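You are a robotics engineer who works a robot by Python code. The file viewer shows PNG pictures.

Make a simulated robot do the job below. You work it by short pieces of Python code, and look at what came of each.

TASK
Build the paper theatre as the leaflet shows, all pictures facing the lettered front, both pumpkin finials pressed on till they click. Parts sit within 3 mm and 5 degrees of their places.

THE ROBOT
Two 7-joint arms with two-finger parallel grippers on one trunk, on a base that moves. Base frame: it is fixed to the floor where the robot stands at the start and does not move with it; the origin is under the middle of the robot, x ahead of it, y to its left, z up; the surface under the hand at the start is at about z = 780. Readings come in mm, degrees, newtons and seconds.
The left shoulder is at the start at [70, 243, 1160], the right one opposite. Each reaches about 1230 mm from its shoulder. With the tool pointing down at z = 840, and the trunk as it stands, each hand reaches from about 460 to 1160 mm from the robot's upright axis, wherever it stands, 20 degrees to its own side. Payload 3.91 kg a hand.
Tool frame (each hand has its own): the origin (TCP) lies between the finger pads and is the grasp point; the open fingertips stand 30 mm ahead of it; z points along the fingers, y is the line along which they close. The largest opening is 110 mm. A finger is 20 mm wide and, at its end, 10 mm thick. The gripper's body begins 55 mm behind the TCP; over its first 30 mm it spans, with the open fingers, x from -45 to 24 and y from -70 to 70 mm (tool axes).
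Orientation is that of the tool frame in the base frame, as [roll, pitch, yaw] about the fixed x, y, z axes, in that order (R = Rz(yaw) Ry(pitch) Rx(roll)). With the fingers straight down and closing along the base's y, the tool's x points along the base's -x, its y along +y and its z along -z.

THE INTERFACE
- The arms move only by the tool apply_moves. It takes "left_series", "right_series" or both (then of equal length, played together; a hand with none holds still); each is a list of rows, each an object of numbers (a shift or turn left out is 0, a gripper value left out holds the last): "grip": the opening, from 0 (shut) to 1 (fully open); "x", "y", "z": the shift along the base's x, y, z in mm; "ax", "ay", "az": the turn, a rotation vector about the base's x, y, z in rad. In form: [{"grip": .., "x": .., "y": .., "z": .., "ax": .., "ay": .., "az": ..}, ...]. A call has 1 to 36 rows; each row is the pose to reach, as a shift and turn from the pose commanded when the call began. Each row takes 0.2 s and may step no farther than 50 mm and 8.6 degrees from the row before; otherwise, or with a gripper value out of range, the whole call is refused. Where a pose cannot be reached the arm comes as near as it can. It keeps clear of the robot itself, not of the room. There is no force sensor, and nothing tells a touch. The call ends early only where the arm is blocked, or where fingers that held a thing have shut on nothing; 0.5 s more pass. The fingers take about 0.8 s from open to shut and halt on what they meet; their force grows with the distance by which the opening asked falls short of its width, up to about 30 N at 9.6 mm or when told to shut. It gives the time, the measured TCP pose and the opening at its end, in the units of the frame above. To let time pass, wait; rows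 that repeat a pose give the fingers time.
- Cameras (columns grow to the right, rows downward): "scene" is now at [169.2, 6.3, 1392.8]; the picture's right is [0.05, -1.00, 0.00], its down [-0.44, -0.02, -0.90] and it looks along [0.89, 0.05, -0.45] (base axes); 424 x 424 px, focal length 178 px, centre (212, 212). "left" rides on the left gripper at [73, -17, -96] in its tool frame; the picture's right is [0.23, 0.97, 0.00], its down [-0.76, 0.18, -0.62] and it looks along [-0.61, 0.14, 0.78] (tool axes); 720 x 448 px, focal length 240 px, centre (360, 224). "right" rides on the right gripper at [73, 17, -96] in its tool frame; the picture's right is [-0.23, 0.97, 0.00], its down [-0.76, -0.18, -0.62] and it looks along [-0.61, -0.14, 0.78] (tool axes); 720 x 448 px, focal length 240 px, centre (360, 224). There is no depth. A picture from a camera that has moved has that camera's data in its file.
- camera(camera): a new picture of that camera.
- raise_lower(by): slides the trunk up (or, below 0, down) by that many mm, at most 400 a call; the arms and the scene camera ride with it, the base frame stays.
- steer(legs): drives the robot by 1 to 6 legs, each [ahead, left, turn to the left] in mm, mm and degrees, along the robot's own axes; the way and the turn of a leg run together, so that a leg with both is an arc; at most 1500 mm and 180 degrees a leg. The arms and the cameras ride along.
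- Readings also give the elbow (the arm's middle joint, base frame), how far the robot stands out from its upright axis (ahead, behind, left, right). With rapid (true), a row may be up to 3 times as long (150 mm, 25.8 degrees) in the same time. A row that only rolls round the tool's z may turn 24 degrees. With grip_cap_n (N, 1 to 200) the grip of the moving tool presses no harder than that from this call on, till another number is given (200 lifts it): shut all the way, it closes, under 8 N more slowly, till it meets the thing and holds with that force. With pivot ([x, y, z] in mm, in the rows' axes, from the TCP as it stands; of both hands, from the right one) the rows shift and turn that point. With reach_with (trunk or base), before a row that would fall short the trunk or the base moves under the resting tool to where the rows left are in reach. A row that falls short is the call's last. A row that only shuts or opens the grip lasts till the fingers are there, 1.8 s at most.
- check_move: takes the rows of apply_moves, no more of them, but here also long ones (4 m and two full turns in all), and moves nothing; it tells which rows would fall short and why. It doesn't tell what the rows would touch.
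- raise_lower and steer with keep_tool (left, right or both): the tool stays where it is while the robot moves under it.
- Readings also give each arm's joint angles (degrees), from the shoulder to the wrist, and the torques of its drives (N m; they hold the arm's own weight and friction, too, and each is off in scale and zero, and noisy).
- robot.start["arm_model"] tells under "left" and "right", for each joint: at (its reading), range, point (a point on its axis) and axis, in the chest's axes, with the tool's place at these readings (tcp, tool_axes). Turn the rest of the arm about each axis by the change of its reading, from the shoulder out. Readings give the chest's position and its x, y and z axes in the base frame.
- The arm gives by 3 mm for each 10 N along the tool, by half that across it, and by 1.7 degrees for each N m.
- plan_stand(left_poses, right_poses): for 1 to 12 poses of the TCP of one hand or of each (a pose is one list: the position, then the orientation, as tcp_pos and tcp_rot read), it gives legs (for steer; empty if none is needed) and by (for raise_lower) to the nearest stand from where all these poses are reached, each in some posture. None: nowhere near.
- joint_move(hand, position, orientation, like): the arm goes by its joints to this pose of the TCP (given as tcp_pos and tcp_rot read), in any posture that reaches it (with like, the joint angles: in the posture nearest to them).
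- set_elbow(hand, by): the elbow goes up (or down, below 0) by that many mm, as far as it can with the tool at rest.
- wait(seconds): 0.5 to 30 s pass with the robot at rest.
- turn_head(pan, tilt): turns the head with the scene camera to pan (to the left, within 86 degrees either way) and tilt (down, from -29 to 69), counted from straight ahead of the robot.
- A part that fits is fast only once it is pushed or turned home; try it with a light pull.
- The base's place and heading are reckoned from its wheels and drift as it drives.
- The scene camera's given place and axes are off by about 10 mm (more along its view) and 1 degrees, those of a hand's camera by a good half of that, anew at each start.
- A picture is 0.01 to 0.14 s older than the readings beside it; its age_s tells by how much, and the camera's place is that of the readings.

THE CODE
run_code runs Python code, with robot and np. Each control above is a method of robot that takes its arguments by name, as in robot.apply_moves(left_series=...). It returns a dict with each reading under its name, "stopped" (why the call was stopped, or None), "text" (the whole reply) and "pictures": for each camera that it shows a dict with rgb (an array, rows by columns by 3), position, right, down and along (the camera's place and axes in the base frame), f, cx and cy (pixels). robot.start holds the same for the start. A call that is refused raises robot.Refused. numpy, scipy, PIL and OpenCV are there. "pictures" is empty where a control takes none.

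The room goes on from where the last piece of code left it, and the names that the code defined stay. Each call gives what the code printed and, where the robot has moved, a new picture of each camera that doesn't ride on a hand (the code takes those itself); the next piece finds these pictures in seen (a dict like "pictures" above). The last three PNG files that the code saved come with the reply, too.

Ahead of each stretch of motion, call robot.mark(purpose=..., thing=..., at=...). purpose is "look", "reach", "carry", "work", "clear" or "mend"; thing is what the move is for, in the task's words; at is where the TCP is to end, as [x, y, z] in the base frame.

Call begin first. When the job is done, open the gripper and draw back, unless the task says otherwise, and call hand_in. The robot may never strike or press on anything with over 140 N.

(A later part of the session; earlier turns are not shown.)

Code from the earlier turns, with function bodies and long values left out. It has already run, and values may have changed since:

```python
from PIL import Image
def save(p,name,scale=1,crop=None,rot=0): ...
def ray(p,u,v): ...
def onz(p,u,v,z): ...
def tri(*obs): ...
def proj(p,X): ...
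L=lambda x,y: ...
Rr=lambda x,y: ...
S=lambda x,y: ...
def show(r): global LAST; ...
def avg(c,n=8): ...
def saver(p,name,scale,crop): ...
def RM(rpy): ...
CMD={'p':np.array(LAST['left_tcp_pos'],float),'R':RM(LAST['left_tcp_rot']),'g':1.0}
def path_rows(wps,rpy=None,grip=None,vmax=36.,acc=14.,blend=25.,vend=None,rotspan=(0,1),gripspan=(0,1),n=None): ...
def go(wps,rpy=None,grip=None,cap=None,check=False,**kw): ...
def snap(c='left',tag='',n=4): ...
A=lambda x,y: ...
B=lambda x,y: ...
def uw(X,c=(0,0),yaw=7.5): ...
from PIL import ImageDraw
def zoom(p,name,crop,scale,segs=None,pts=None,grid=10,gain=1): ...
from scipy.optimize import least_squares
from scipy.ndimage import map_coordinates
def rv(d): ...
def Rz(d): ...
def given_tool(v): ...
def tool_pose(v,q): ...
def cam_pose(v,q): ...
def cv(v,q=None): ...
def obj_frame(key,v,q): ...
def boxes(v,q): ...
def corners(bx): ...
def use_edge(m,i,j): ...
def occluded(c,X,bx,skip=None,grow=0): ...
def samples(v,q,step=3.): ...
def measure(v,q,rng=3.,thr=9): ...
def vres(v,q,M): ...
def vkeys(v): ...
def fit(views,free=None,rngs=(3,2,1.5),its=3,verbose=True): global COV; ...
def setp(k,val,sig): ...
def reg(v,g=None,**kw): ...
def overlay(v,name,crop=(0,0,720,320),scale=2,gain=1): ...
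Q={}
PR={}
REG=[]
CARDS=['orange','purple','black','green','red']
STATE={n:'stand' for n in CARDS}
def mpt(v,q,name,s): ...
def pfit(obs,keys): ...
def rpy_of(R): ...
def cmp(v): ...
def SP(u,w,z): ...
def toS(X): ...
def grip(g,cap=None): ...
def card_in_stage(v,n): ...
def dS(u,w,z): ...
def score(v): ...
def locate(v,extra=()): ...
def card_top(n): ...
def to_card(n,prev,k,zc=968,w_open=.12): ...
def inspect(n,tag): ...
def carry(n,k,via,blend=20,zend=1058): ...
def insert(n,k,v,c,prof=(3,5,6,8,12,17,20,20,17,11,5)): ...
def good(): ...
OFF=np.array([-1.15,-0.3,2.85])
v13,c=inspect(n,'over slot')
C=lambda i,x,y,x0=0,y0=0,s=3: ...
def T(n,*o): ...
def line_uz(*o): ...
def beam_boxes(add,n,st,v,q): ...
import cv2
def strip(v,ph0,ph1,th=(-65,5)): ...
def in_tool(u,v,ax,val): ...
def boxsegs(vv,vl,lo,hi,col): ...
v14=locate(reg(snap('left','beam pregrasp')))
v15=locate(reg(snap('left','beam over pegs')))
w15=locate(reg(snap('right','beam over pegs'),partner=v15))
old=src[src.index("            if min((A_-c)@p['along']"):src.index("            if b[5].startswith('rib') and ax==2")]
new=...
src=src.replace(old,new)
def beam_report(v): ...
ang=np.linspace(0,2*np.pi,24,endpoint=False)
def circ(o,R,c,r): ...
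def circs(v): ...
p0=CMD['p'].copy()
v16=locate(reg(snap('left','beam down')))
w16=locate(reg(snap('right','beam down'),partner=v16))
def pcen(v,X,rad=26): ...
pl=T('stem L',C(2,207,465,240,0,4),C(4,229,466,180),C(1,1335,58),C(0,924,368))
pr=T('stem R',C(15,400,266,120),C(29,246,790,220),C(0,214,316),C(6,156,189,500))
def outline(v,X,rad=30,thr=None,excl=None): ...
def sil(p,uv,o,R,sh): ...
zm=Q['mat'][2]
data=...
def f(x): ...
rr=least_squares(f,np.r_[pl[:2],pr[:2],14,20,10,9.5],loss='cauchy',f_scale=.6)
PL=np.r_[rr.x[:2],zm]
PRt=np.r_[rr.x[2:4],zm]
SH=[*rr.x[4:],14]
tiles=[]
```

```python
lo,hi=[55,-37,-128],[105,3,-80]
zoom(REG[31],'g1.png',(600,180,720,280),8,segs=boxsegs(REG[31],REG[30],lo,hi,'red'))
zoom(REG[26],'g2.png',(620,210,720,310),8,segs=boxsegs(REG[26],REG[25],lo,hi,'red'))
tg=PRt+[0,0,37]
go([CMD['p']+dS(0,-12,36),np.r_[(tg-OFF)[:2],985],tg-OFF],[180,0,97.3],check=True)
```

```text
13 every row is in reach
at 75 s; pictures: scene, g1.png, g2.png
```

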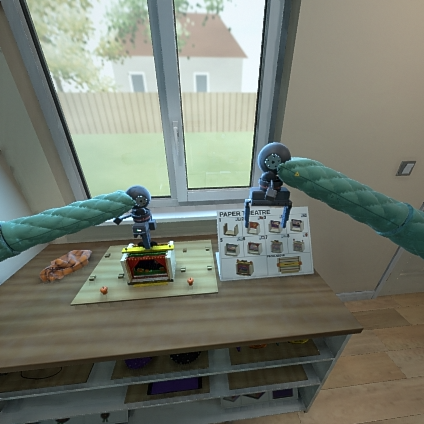

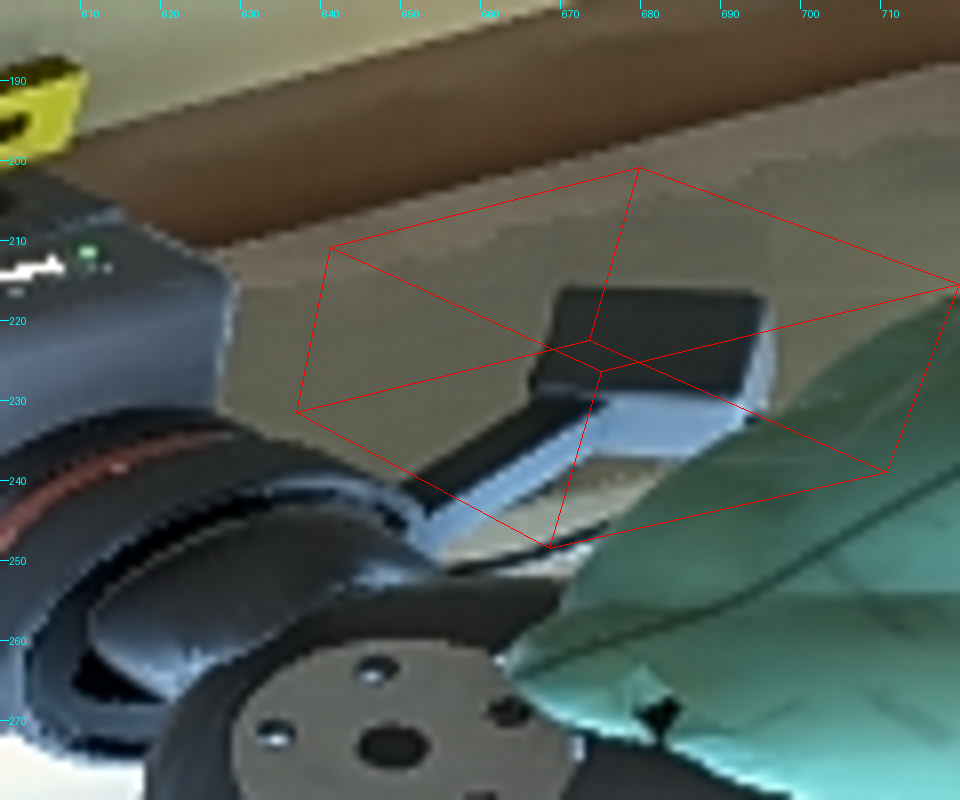

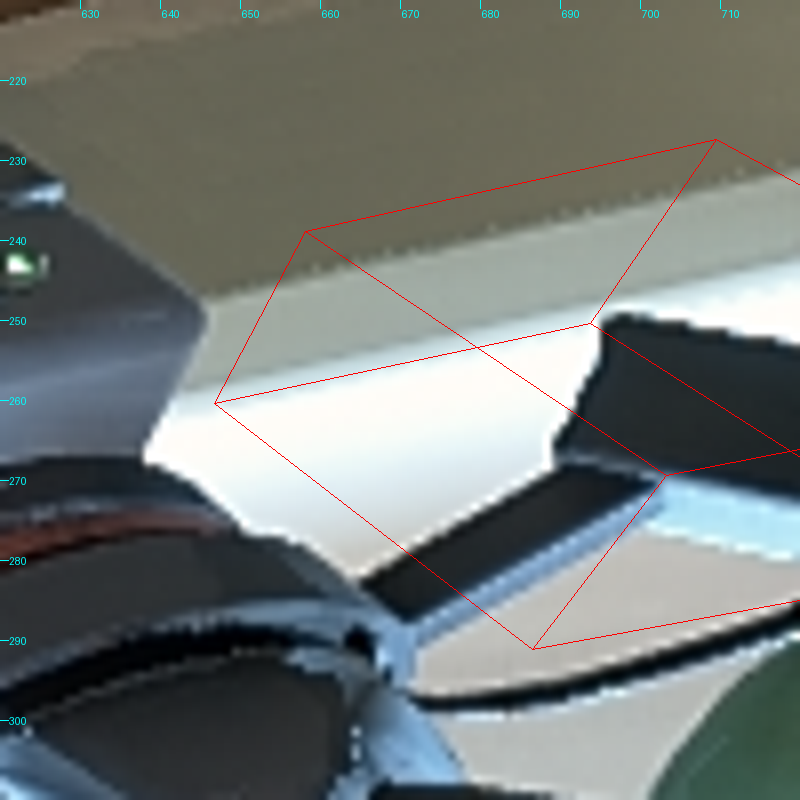

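```python
robot.mark(purpose='clear',thing='beam with the bat',at=SP(0,-10,1000).round(1).tolist())
grip(.42)
STATE['beam']='slot';setp('beam_slot',[0,0,9.3,0,0,0],[1,1,2,.5,.5,.5])
robot.mark(purpose='reach',thing='right pumpkin finial',at=tg.round(1).tolist())
r=go([CMD['p']+dS(0,-10,40),np.r_[(tg-OFF)[:2],990],tg-OFF],[180,0,97.3],blend=[18,35],vmax=36,acc=12)
v17=locate(reg(snap('left','finial R pregrasp')));cmp(v17)
t,R=tool_pose(v17,Q);print('base in tool',(PRt-t)@R)
def fin_pts(v,o,R=np.eye(3)): return [(*u,'blue') for u in np.vstack([proj(cv(v),circ(o,R,[0,0,0],SH[3])),proj(cv(v),circ(o,R,[0,0,SH[1]],SH[0]))])]
zoom(v17,'o.png',(280,120,450,260),7,pts=fin_pts(v17,PRt));overlay(v17,'o2.png',(0,0,720,320),2)
```

```text
{'stopped': None, 'clock': 75.5, 'left_tcp_pos': [898.1, 147.7, 963.7], 'left_tcp_rot': [-179.8, 0.1, 97.8], 'left_grip_width': 46.5, 'left_joint angles': [80.5, 56.1, -77.2, 109.8, 86.4, -96.1, -29.2], 'left_joint torques': [39.55, 4.58, 15.48, -0.92, 0.01, -0.55, 0.11], 'left_elbow': [557.9, 519.7, 1108.5], 'chest position': [170.8, -147.0, 1154.0]}
{'stopped': None, 'clock': 79.1, 'left_tcp_pos': [845.7, -27.9, 826.5], 'left_tcp_rot': [-179.8, 0.0, 97.8], 'left_grip_width': 46.5, 'left_joint angles': [73.6, 42.7, -85.0, 113.6, 76.2, -89.0, -11.6], 'left_joint torques': [41.74, 4.86, 15.2, 2.12, 0.14, -0.55, 0.09], 'left_elbow': [637.4, 430.4, 1037.1], 'chest position': [171.2, -147.8, 1155.2]}
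rows 13 cmd [846.99 -26.51 821.9 ] err [-1.29 -1.39  4.6 ]
finial R pregrasp cam in tool [ 74.8  -17.34 -96.34]
36 finial R pregrasp fit-cmd [-1.42 -0.3   3.87] [0.03 0.02 0.22] | cam-cmd [-1.65  0.15  5.15] [-0.01  0.12  0.38] | read-cmd [-1.29 -1.39  4.6 ] [0.2 0.  0.5]
base in tool [-0.03  0.29 38.02]
at 79 s; pictures: scene, o.png, o2.png
```

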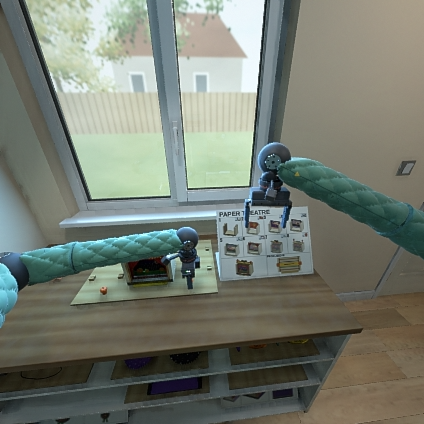

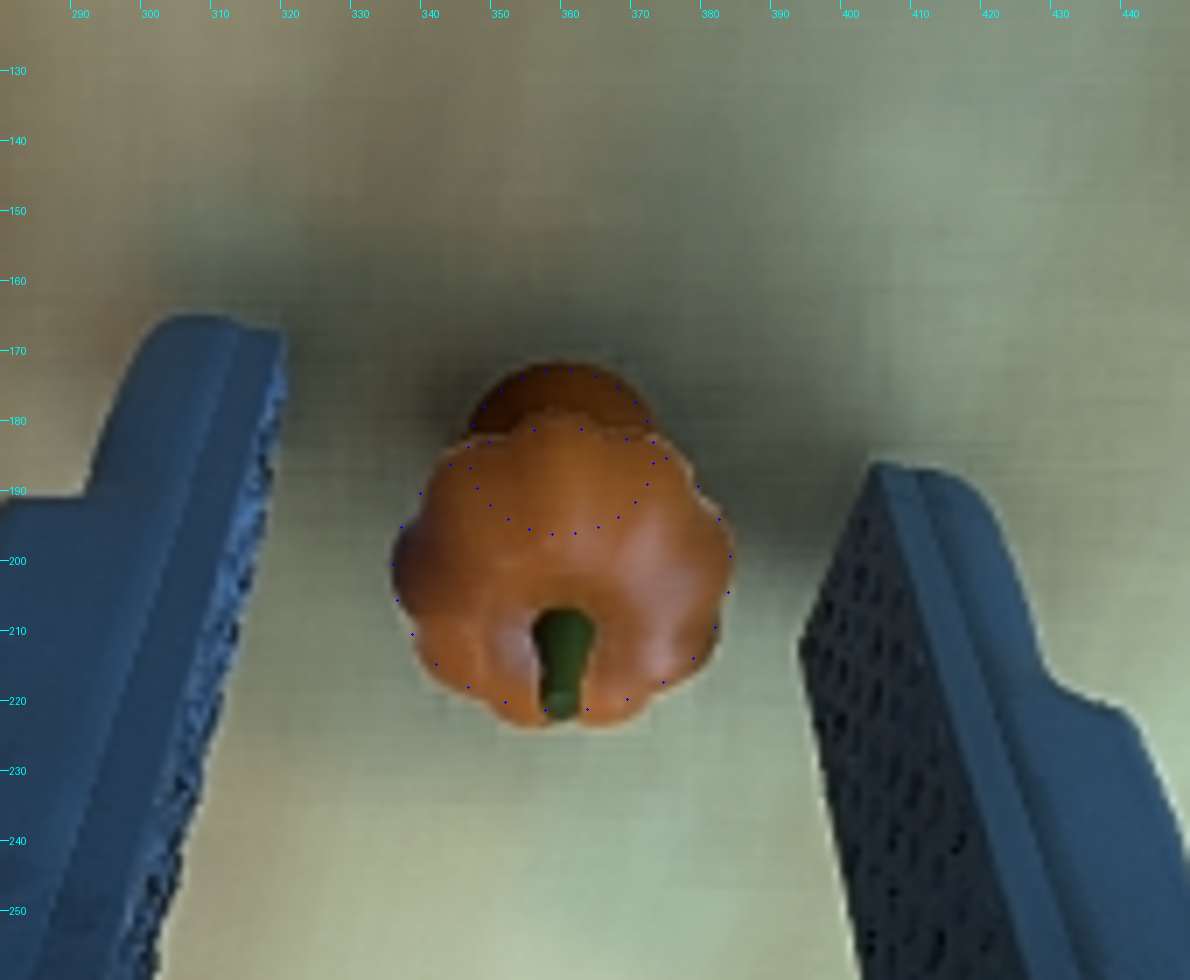

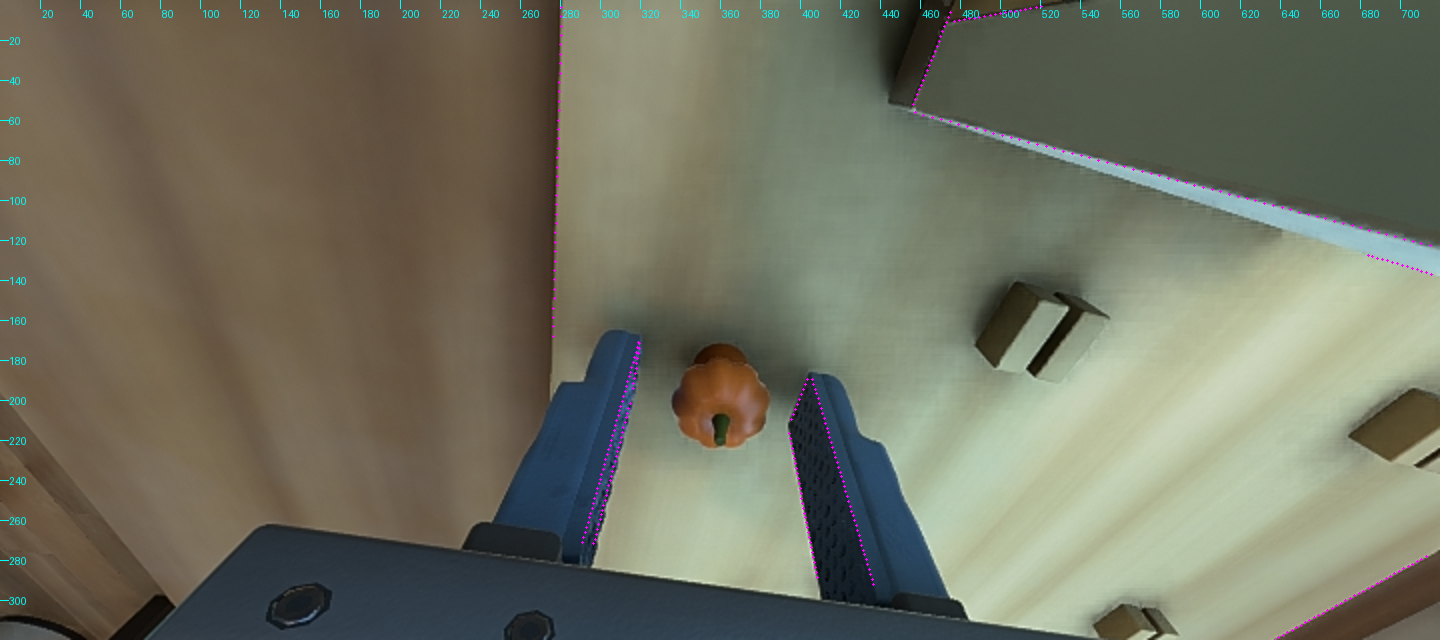

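```python
r=grip(0,cap=30)
assert 20<r['left_grip_width']<29
robot.mark(purpose='carry',thing='right pumpkin finial',at=SP(0,-88.3,982).round(1).tolist())
r=go([np.r_[CMD['p'][:2],990],SP(-2,-91,993)-OFF,SP(0,-88.5,982)-OFF],blend=[35,10],vmax=34,acc=11)
v18=locate(reg(snap('left','finial R over peg')));w18=locate(reg(snap('right','finial R over peg')));cmp(v18)
t,R=tool_pose(v18,Q);o=t+R@[0,0,38];print(toS(o))
zoom(v18,'o.png',(290,120,440,250),8,pts=fin_pts(v18,o)+circs(v18));overlay(v18,'o2.png',(0,0,720,320),2);zoom(w18,'o3.png',(600,40,720,200),5)
```

```text
{'stopped': None, 'clock': 80.1, 'left_tcp_pos': [845.6, -28.0, 826.7], 'left_tcp_rot': [-179.7, 0.0, 97.2], 'left_grip_width': 24.6, 'left_joint angles': [73.6, 42.7, -85.0, 113.6, 76.3, -89.0, -12.1], 'left_joint torques': [41.73, 4.78, 14.91, 1.77, 0.02, -0.52, 0.12], 'left_elbow': [637.0, 431.0, 1041.7], 'chest position': [171.2, -147.8, 1155.2]}
{'stopped': None, 'clock': 82.8, 'left_tcp_pos': [910.7, 60.8, 981.9], 'left_tcp_rot': [-179.7, 0.0, 97.2], 'left_grip_width': 24.6, 'left_joint angles': [82.8, 48.0, -78.1, 108.2, 87.2, -97.5, -23.0], 'left_joint torques': [42.61, 4.0, 16.05, -1.14, -0.07, -0.51, 0.05], 'left_elbow': [620.1, 468.9, 1118.6], 'chest position': [171.4, -147.3, 1155.4]}
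rows 11 cmd [910.77  61.09 979.15] err [-0.07 -0.29  2.75]
finial R over peg cam in tool [ 73.97 -17.97 -95.61]
finial R over peg cam in tool [ 72.7   17.33 -96.43]
37 finial R over peg fit-cmd [-0.62  0.71  3.01] [ 0.25  0.12 -0.22] | cam-cmd [-1.16  0.37  2.5 ] [ 0.24  0.09 -0.2 ] | read-cmd [-0.07 -0.29  2.75] [ 0.3  0.  -0.1]
[  0.49 -87.64 944.16]
at 83 s; pictures: scene, o.png, o2.png, o3.png
```

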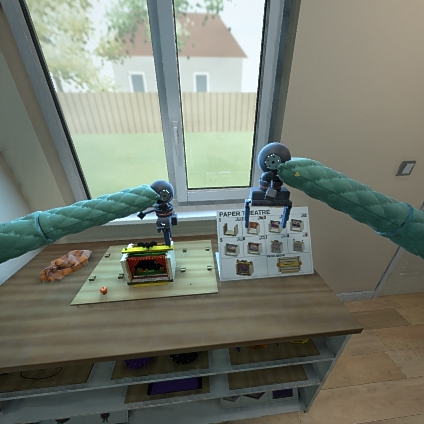

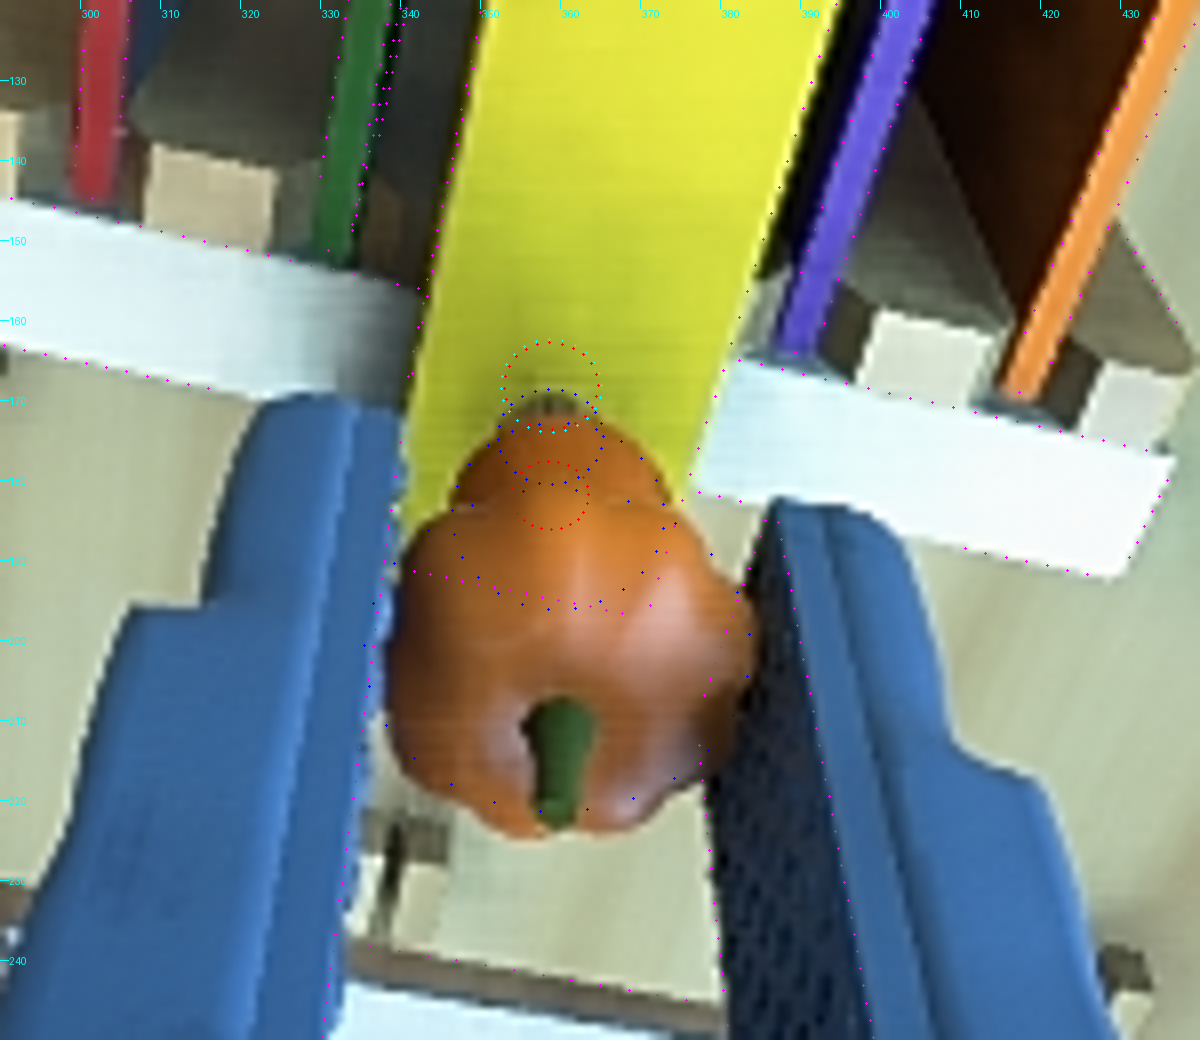

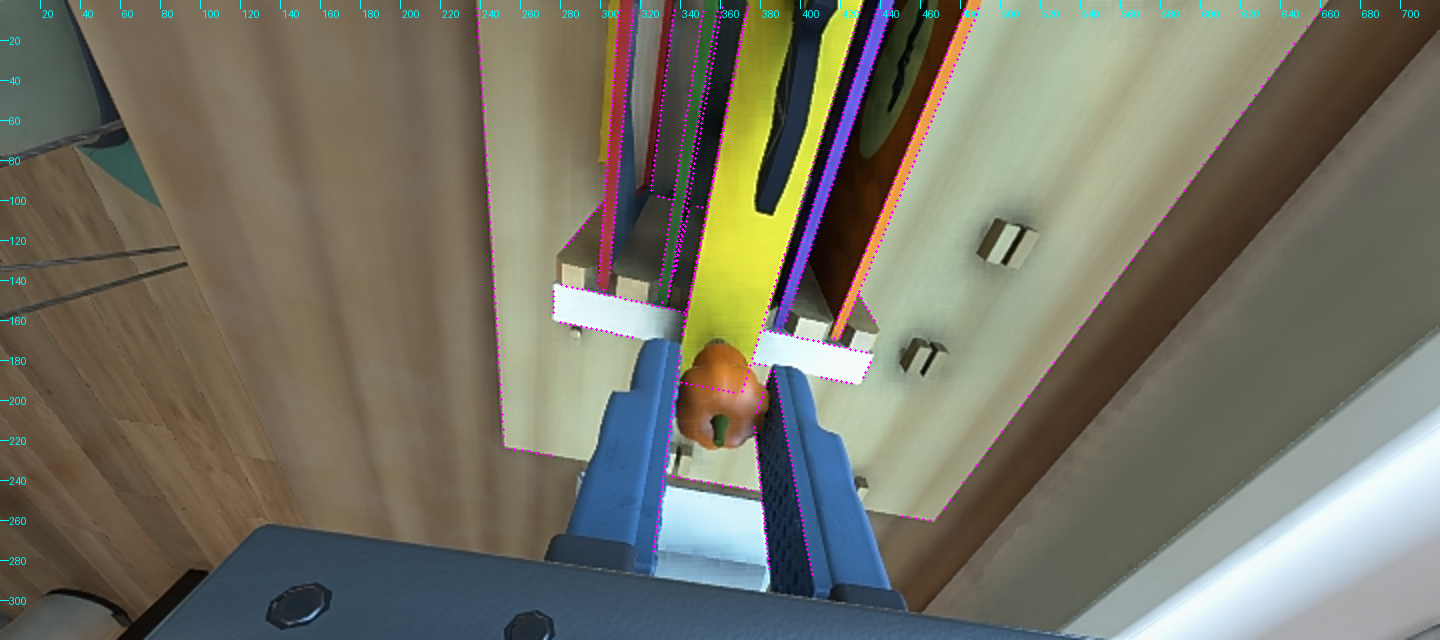

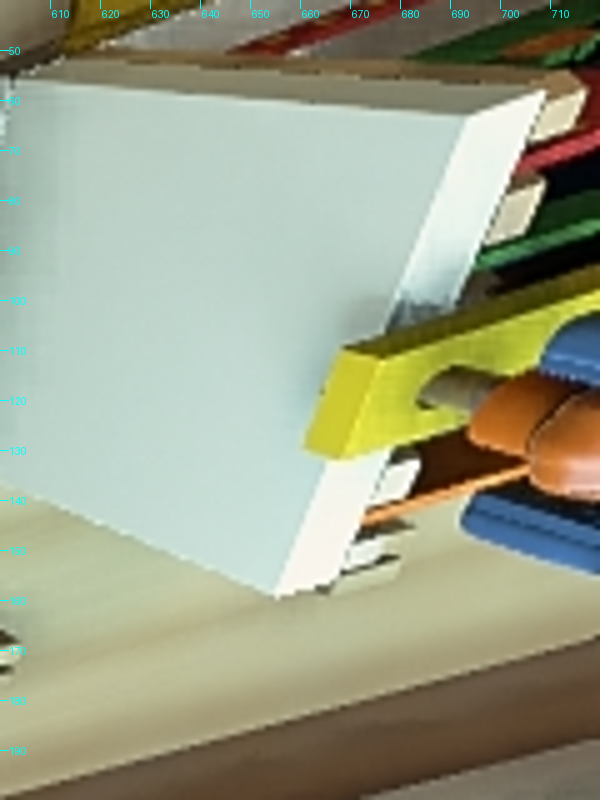

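```python
p0=CMD['p'].copy()
r=go([p0+dS(-.3,-.55,-2),p0+dS(-.3,-.55,-9.5)],vmax=3.5,acc=3,blend=1)
def fin_check(tag,h=38):
    v=locate(reg(snap('left',tag)));w=locate(reg(snap('right',tag)));fit([v],free=['v%d'%v['id']],rngs=(1.2,),verbose=());cmp(v)
    t,R=tool_pose(v,Q);o=t+R@[0,0,h];print('base',toS(o),'beam top',Q['stage'][2]+9.3)
    zoom(v,'o.png',(290,120,440,250),7,pts=fin_pts(v,o)+[(u[0],u[1],'magenta') for u in samples(v,Q,2)[1]]);zoom(w,'o3.png',(640,80,720,170),9,pts=fin_pts(w,SP(0,-88.1,Q['stage'][2]+9.3)))
    return v,w
v19,w19=fin_check('finial R on tip')
```

```text
{'stopped': None, 'clock': 84.2, 'left_tcp_pos': [909.3, 60.8, 972.5], 'left_tcp_rot': [-179.7, 0.1, 97.2], 'left_grip_width': 24.6, 'left_joint angles': [82.2, 48.0, -78.3, 108.4, 86.6, -97.0, -23.0], 'left_joint torques': [41.96, 2.71, 15.18, -0.89, -0.07, -0.46, 0.06], 'left_elbow': [617.6, 469.2, 1110.2], 'chest position': [171.3, -147.3, 1155.4]}
rows 4 cmd [910.54  60.5  969.65] err [-1.24  0.3   2.85]
finial R on tip cam in tool [ 72.74 -17.5  -95.84]
finial R on tip cam in tool [ 72.73  17.3  -96.43]
39 finial R on tip fit-cmd [-1.25  0.74  3.37] [ 0.17  0.21 -0.17] | cam-cmd [-1.57 -0.22  2.87] [ 0.22  0.22 -0.12] | read-cmd [-1.24  0.3   2.85] [ 0.3  0.1 -0.1]
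base [ -0.38 -88.14 935.02] beam top 929.8792293638259
at 84 s; pictures: scene, o.png, o3.png
```

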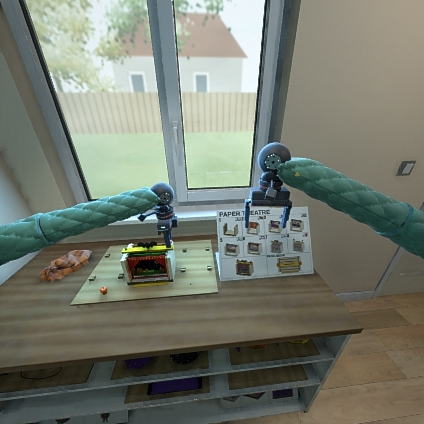

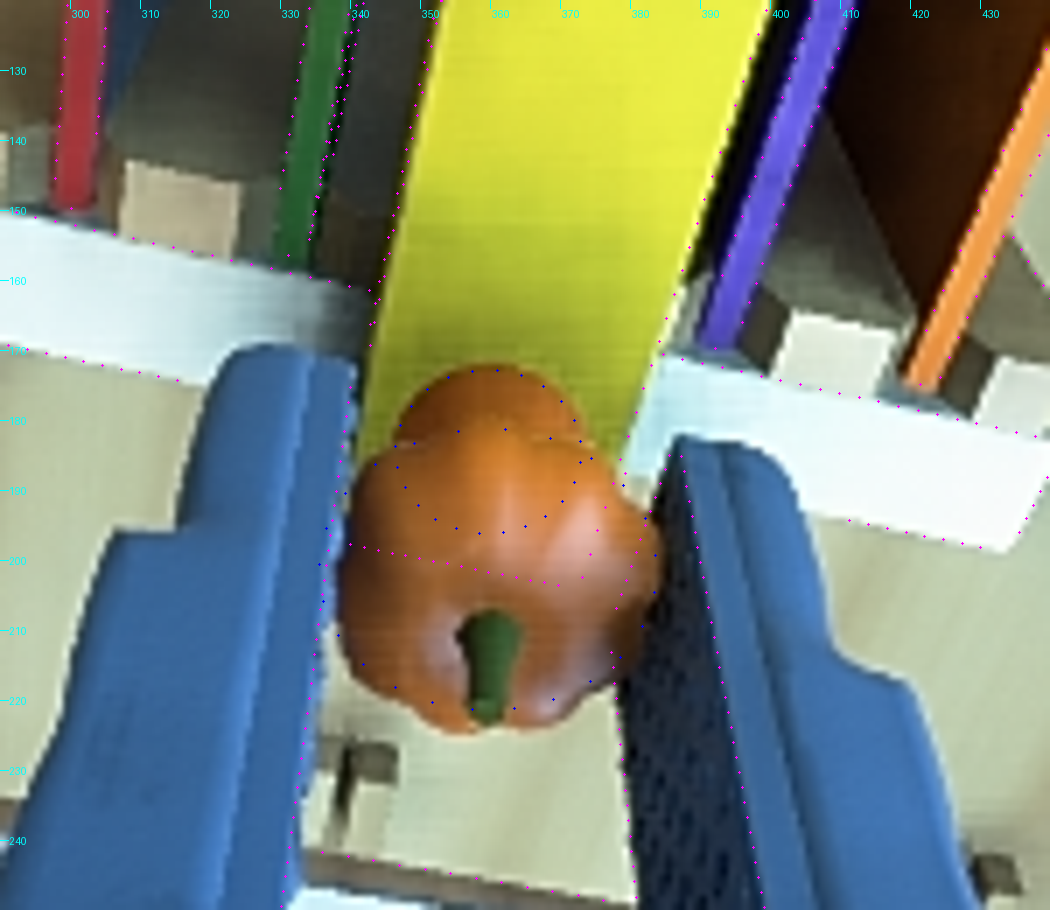

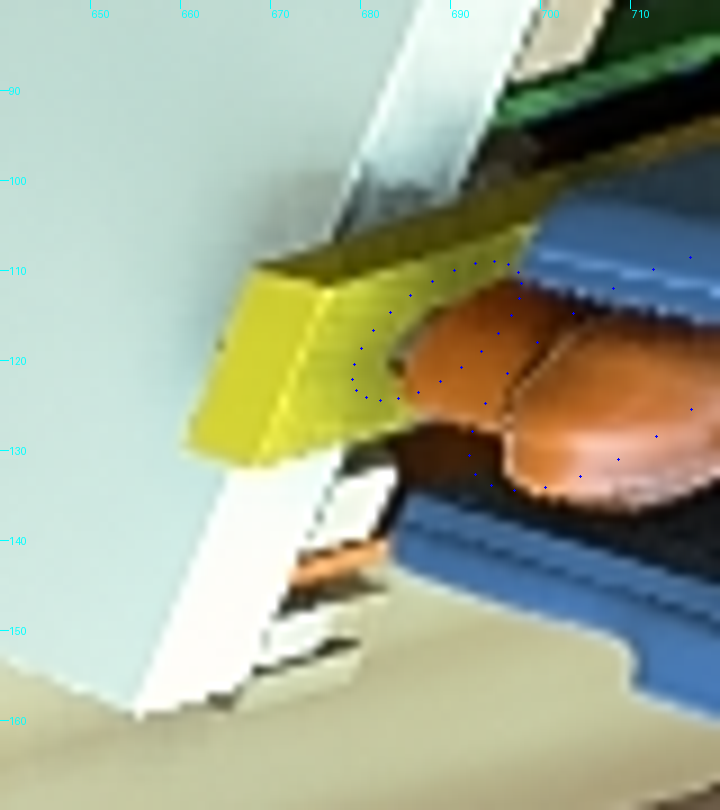

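```python
robot.mark(purpose='work',thing='right pumpkin finial',at=SP(0,-88.2,968).round(1).tolist())
r=go([CMD['p']+dS(.2,0,-11.2)],vmax=3,acc=3)
v20,w20=fin_check('finial R pressed')
```

```text
{'stopped': None, 'clock': 85.4, 'left_tcp_pos': [910.1, 61.7, 968.1], 'left_tcp_rot': [-180.0, 0.1, 97.2], 'left_grip_width': 24.6, 'left_joint angles': [81.8, 47.9, -78.3, 108.2, 86.2, -96.7, -23.1], 'left_joint torques': [30.93, 2.79, 7.58, -1.94, -0.21, -0.37, 0.05], 'left_elbow': [617.9, 471.4, 1105.8], 'chest position': [169.6, -147.6, 1154.7]}
rows 5 cmd [910.74  60.53 958.45] err [-0.64  1.17  9.65]
finial R pressed cam in tool [ 71.81 -17.62 -96.13]
finial R pressed cam in tool [ 74.23  17.1  -95.63]
41 finial R pressed fit-cmd [-1.26  0.27 10.39] [ 0.05  0.19 -0.2 ] | cam-cmd [-1.3  -0.3   9.88] [ 0.12  0.21 -0.11] | read-cmd [-0.64  1.17  9.65] [ 0.   0.1 -0.1]
base [ -0.17 -88.6  930.84] beam top 929.8792293638259
at 85 s; pictures: scene, o.png, o3.png
```

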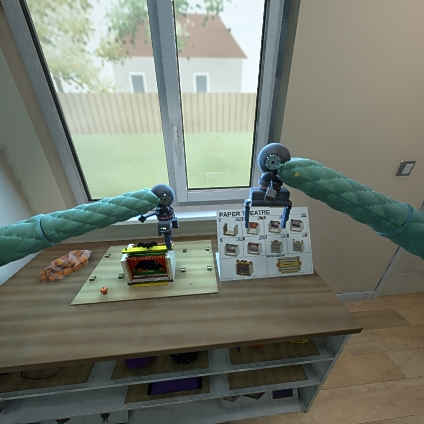

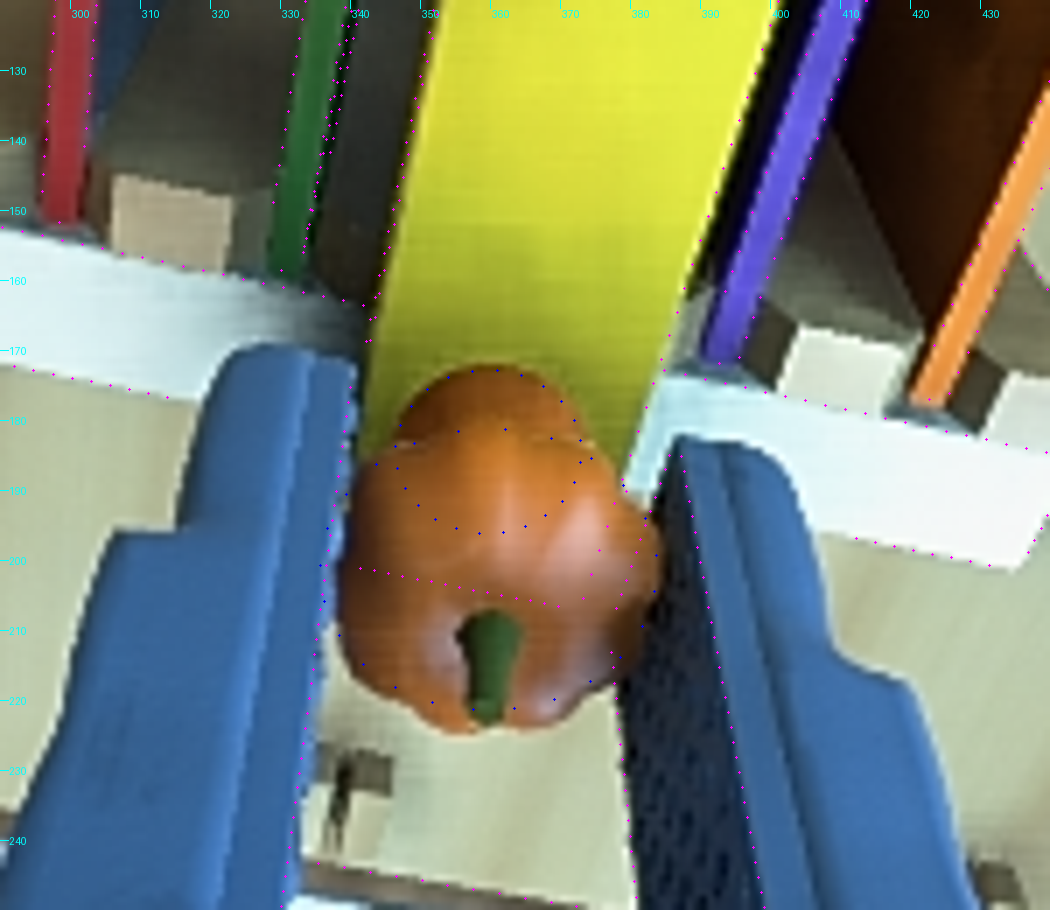

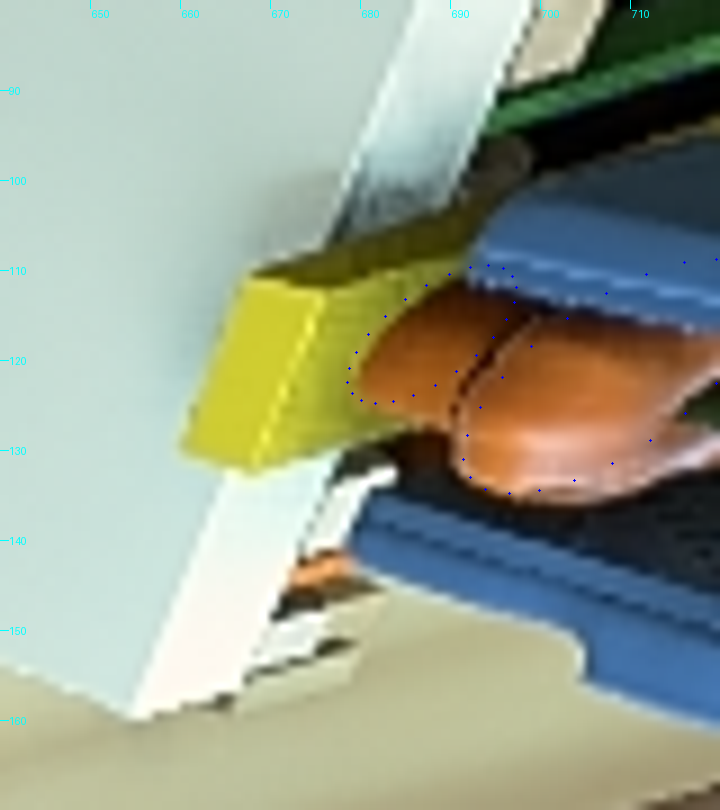

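```python
r=go([CMD['p']+[0,0,9.2]],vmax=3.5,acc=3)
v21,w21=fin_check('finial R pulled')
def rel_shift(wa,wb):
    def sh(box):
        x0,y0,x1,y1=box;Y,X=np.mgrid[y0:y1,x0:x1].astype(float);A_=wa['rgb'][y0:y1,x0:x1].astype(float)
        def f(d):
            B_=np.stack([map_coordinates(wb['rgb'][...,c].astype(float),[Y+d[1],X+d[0]],order=3,mode='nearest') for c in range(3)],-1)
            return (B_*d[2]-A_).ravel()
        return least_squares(f,[0.01,0.01,1],diff_step=None).x[:2]
    print('beam shift px',sh((657,106,674,136)),'finial shift px',sh((677,115,688,126)))
rel_shift(w20,w21)
```

```text
{'stopped': None, 'clock': 86.4, 'left_tcp_pos': [910.6, 61.8, 968.2], 'left_tcp_rot': [-179.7, 0.1, 97.3], 'left_grip_width': 24.6, 'left_joint angles': [81.8, 47.9, -78.2, 108.3, 86.4, -96.9, -23.0], 'left_joint torques': [44.75, 4.46, 17.16, -0.87, -0.18, -0.79, 0.14], 'left_elbow': [617.9, 471.4, 1105.8], 'chest position': [171.7, -147.9, 1154.5]}
rows 4 cmd [910.74  60.53 967.65] err [-0.14  1.27  0.55]
finial R pulled cam in tool [ 71.45 -18.15 -97.13]
finial R pulled cam in tool [ 74.93  14.4  -95.73]
43 finial R pulled fit-cmd [-1.18  0.5   1.55] [ 0.21  0.25 -0.24] | cam-cmd [-1.11 -0.72  1.91] [ 0.29  0.27 -0.07] | read-cmd [-0.14  1.27  0.55] [0.3 0.1 0. ]
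base [ -0.16 -88.42 931.2 ] beam top 929.8792293638259
beam shift px [ 0.84 -0.32] finial shift px [ 0.9  -0.23]
at 86 s; pictures: scene, o.png, o3.png
```

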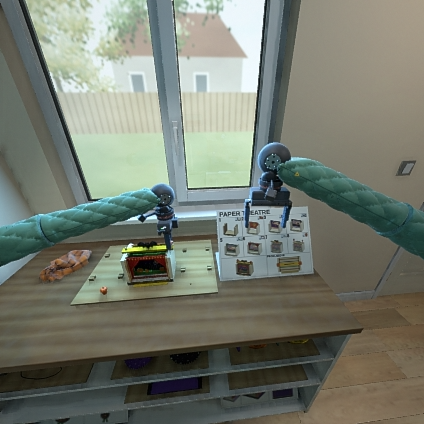

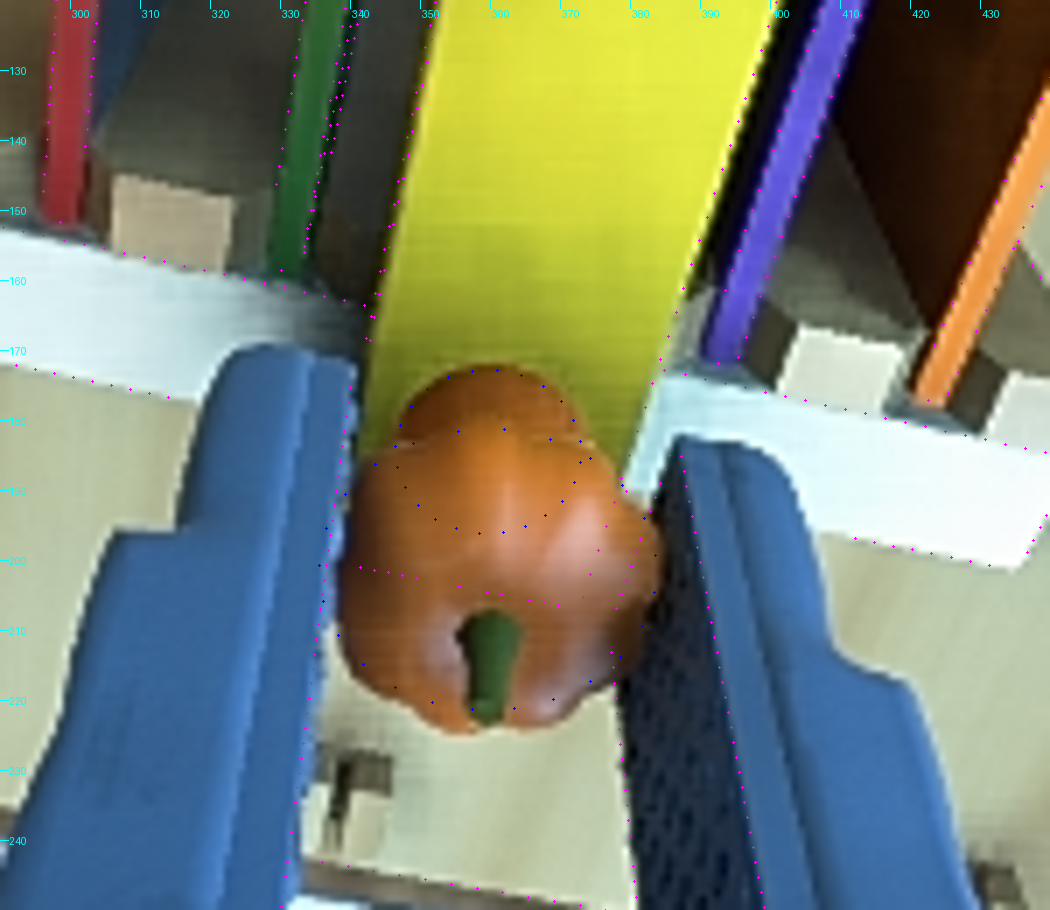

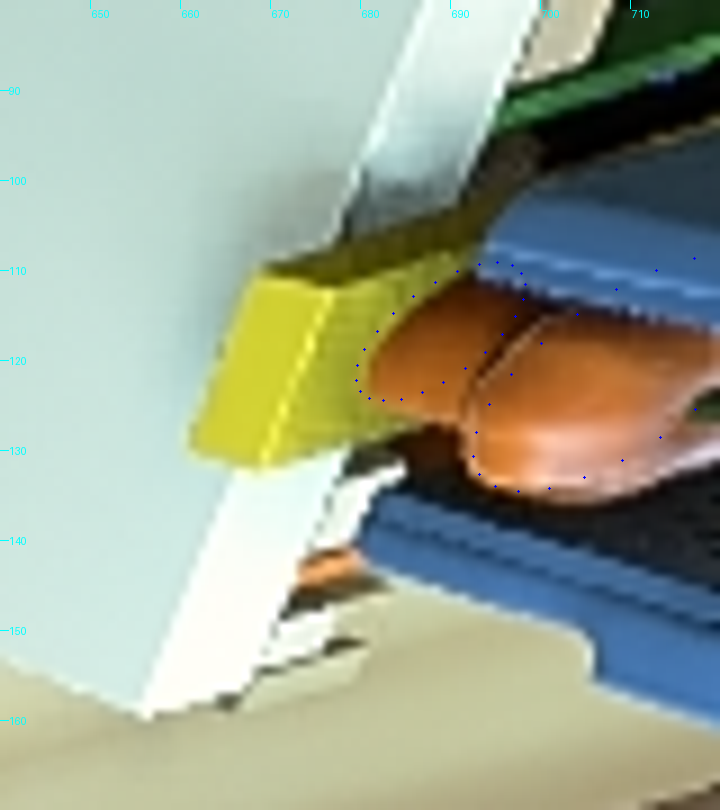

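```python
robot.mark(purpose='clear',thing='right pumpkin finial',at=SP(0,-85,1008).round(1).tolist())
grip(.42)
tg=PL+[0,0,37.5]
robot.mark(purpose='reach',thing='left pumpkin finial',at=tg.round(1).tolist())
r=go([SP(0,-82,1010)-OFF,np.r_[(tg-OFF)[:2],1000],tg-OFF],blend=[18,50],vmax=40,acc=12)
v22=locate(reg(snap('left','finial L pregrasp')));w22=locate(reg(snap('right','finial L pregrasp')));cmp(v22)
t,R=tool_pose(v22,Q);print('base in tool',(PL-t)@R)
zoom(v22,'o.png',(280,120,450,260),6,pts=fin_pts(v22,PL));overlay(v22,'o2.png',(0,0,720,320),2)
zoom(w22,'o3.png',(560,30,720,180),6,pts=fin_pts(w22,SP(0,-88.1,Q['stage'][2]+9.3))+[(u[0],u[1],'magenta') for u in samples(w22,Q,2)[1]])
```

```text
{'stopped': None, 'clock': 87.1, 'left_tcp_pos': [909.0, 60.0, 970.0], 'left_tcp_rot': [179.8, 0.1, 97.2], 'left_grip_width': 46.6, 'left_joint angles': [81.8, 48.1, -78.1, 108.6, 86.1, -96.7, -22.9], 'left_joint torques': [41.88, 2.88, 15.36, -1.22, -0.01, -0.62, 0.1], 'left_elbow': [617.7, 471.3, 1107.4], 'chest position': [171.5, -147.9, 1154.8]}
{'stopped': None, 'clock': 90.9, 'left_tcp_pos': [792.3, 310.9, 825.8], 'left_tcp_rot': [179.9, 0.1, 97.2], 'left_grip_width': 46.6, 'left_joint angles': [70.3, 75.9, -83.0, 116.9, 79.8, -80.9, -41.0], 'left_joint torques': [25.78, 12.8, 14.62, 0.32, 0.03, -0.55, 0.14], 'left_elbow': [392.1, 608.4, 1103.6], 'chest position': [168.8, -145.7, 1154.3]}
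rows 15 cmd [794.03 309.78 822.4 ] err [-1.73  1.12  3.4 ]
finial L pregrasp cam in tool [ 72.87 -16.31 -96.56]
finial L pregrasp cam in tool [ 72.23  16.51 -95.23]
45 finial L pregrasp fit-cmd [-1.07  1.12  3.26] [-0.17  0.21 -0.  ] | cam-cmd [-0.7   0.88  4.2 ] [-0.23  0.26 -0.04] | read-cmd [-1.73  1.12  3.4 ] [-0.1  0.1 -0.1]
base in tool [-1.26 -0.37 37.91]
at 91 s; pictures: scene, o.png, o2.png, o3.png
```

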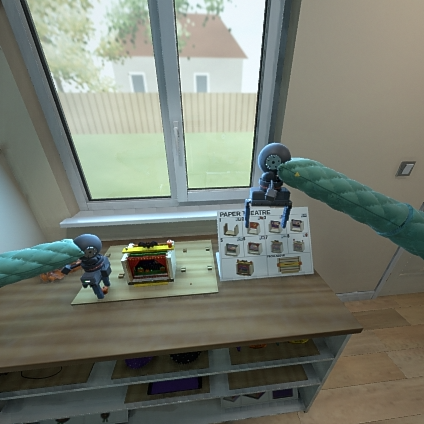

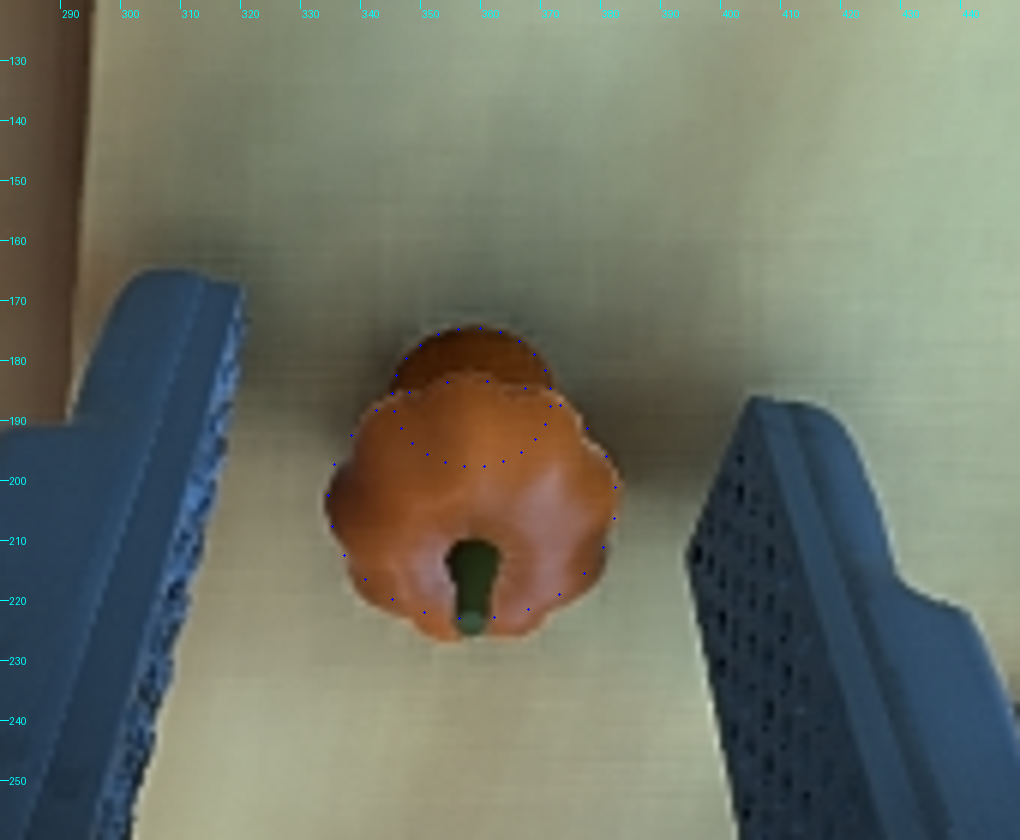

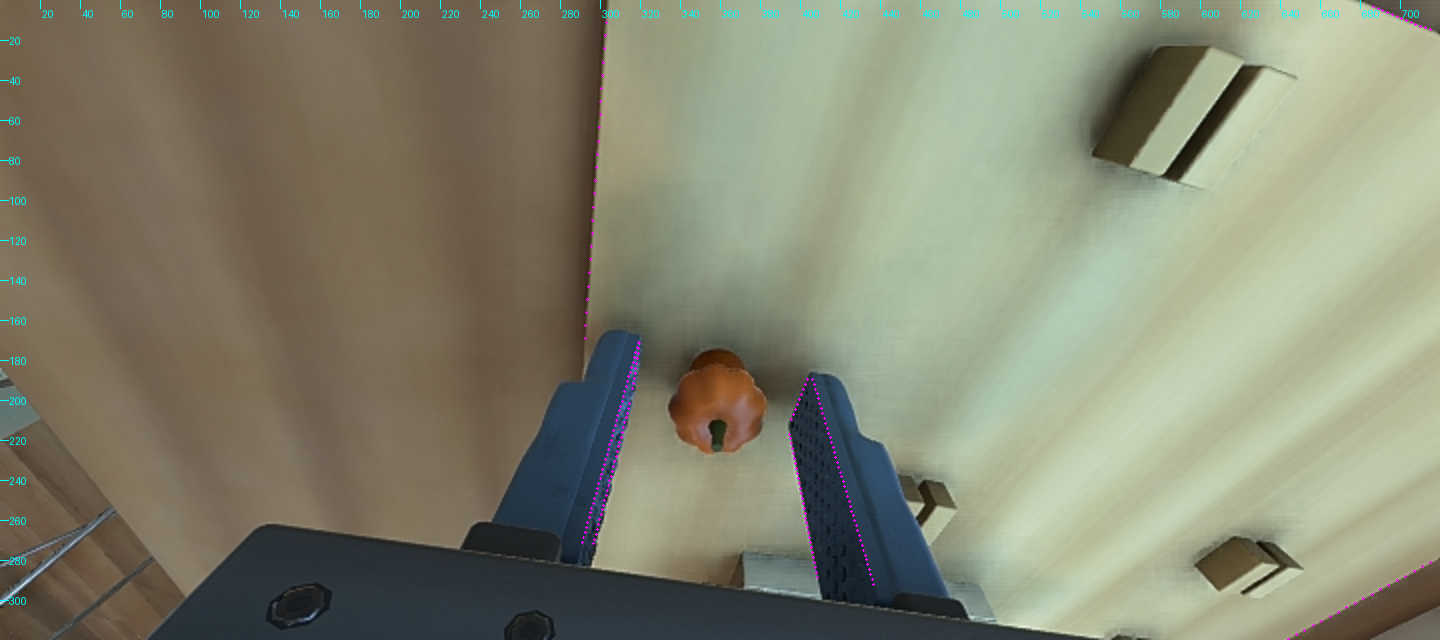

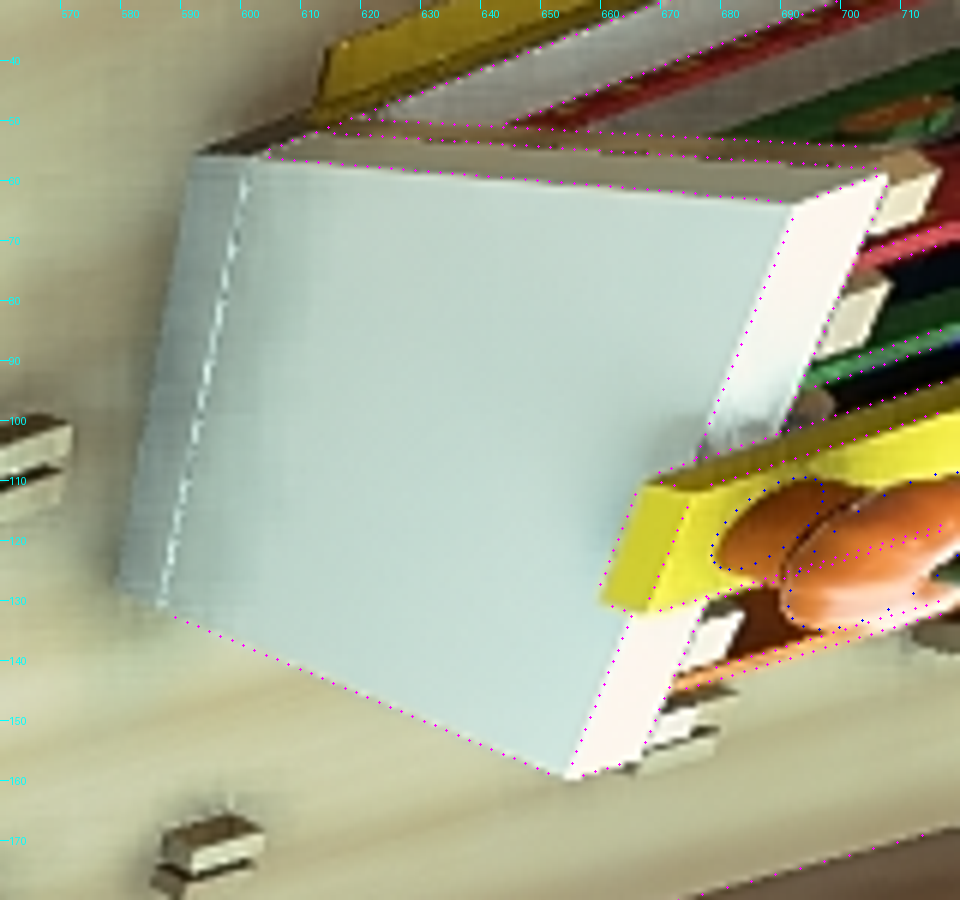

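```python
r=grip(0)
assert 20<r['left_grip_width']<29
robot.mark(purpose='carry',thing='left pumpkin finial',at=SP(0,89.7,982).round(1).tolist())
r=go([np.r_[CMD['p'][:2],990],SP(-2,92,993)-OFF,SP(0,89.2,982)-OFF],blend=[35,10],vmax=34,acc=11)
v23=locate(reg(snap('left','finial L over peg')));fit([v23],free=['v%d'%v23['id']],rngs=(1.2,),verbose=());cmp(v23)
def socket_in_tool(v,h=38):
    t,R=tool_pose(v,Q);p=cv(v);im=v['rgb'].astype(float);pts=[]
    ch=(im[...,0]-im[...,1])/(im[...,0]+im[...,1]+10)
    for a_ in np.radians(np.linspace(-72,72,25)):
        rr=np.arange(7,17,.1);X=360+rr*np.sin(a_);Y=185-rr*np.cos(a_);pf=map_coordinates(ch,[Y-.5,X-.5],order=1)
        th=(pf[:8].mean()+pf[-8:].mean())/2;i=np.argmax(pf<th);o,d=ray(p,X[i],Y[i]);o=(o-t)@R;d=d@R;pts.append((o+d*(h-o[2])/d[2])[:2])
    pts=np.array(pts);rs=least_squares(lambda x:np.linalg.norm(pts-x,axis=1)-8.3,[0,0],loss='cauchy',f_scale=.2);return np.r_[rs.x,h]
for v in(v19,v20,v21,v23):
    s_=socket_in_tool(v);t,R=tool_pose(v,Q);print(v['tag'],s_,toS(t+R@s_))
zoom(v23,'o.png',(290,120,440,250),7,pts=fin_pts(v23,t+R@s_)+circs(v23));overlay(v23,'o2.png',(0,0,720,320),2)
```

```text
{'stopped': None, 'clock': 91.8, 'left_tcp_pos': [793.5, 308.8, 825.4], 'left_tcp_rot': [179.9, -0.1, 97.3], 'left_grip_width': 24.7, 'left_joint angles': [70.3, 75.7, -82.9, 116.9, 79.7, -81.2, -40.8], 'left_joint torques': [24.44, 12.97, 14.1, 0.37, -0.01, -0.74, 0.11], 'left_elbow': [392.4, 606.4, 1105.0], 'chest position': [168.8, -145.8, 1154.3]}
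{'stopped': None, 'clock': 94.5, 'left_tcp_pos': [887.8, 237.6, 981.7], 'left_tcp_rot': [179.9, 0.0, 97.3], 'left_grip_width': 24.7, 'left_joint angles': [81.2, 63.7, -76.5, 109.5, 87.7, -96.3, -37.4], 'left_joint torques': [35.28, 4.89, 15.63, -1.54, -0.1, -0.66, 0.13], 'left_elbow': [500.2, 560.8, 1124.5], 'chest position': [171.8, -147.4, 1155.1]}
rows 12 cmd [888.1  237.33 979.15] err [-0.3   0.27  2.55]
finial L over peg cam in tool [ 72.89 -17.92 -96.23]
47 finial L over peg fit-cmd [-0.55  1.26  2.5 ] [-0.03  0.11 -0.15] | cam-cmd [-1.16 -0.27  3.02] [-0.09  0.19  0.01] | read-cmd [-0.3   0.27  2.55] [-0.1  0.   0. ]
finial R on tip [ 0.26  0.15 38.  ] [ -0.23 -87.89 935.02]
finial R pressed [ 0.21  0.17 38.  ] [  0.01 -88.39 930.84]
finial R pulled [ 0.21  0.15 38.  ] [ -0.01 -88.22 931.2 ]
finial L over peg [-0.2  -0.11 38.  ] [  0.69  90.4  943.65]
at 95 s; pictures: scene, o.png, o2.png
```

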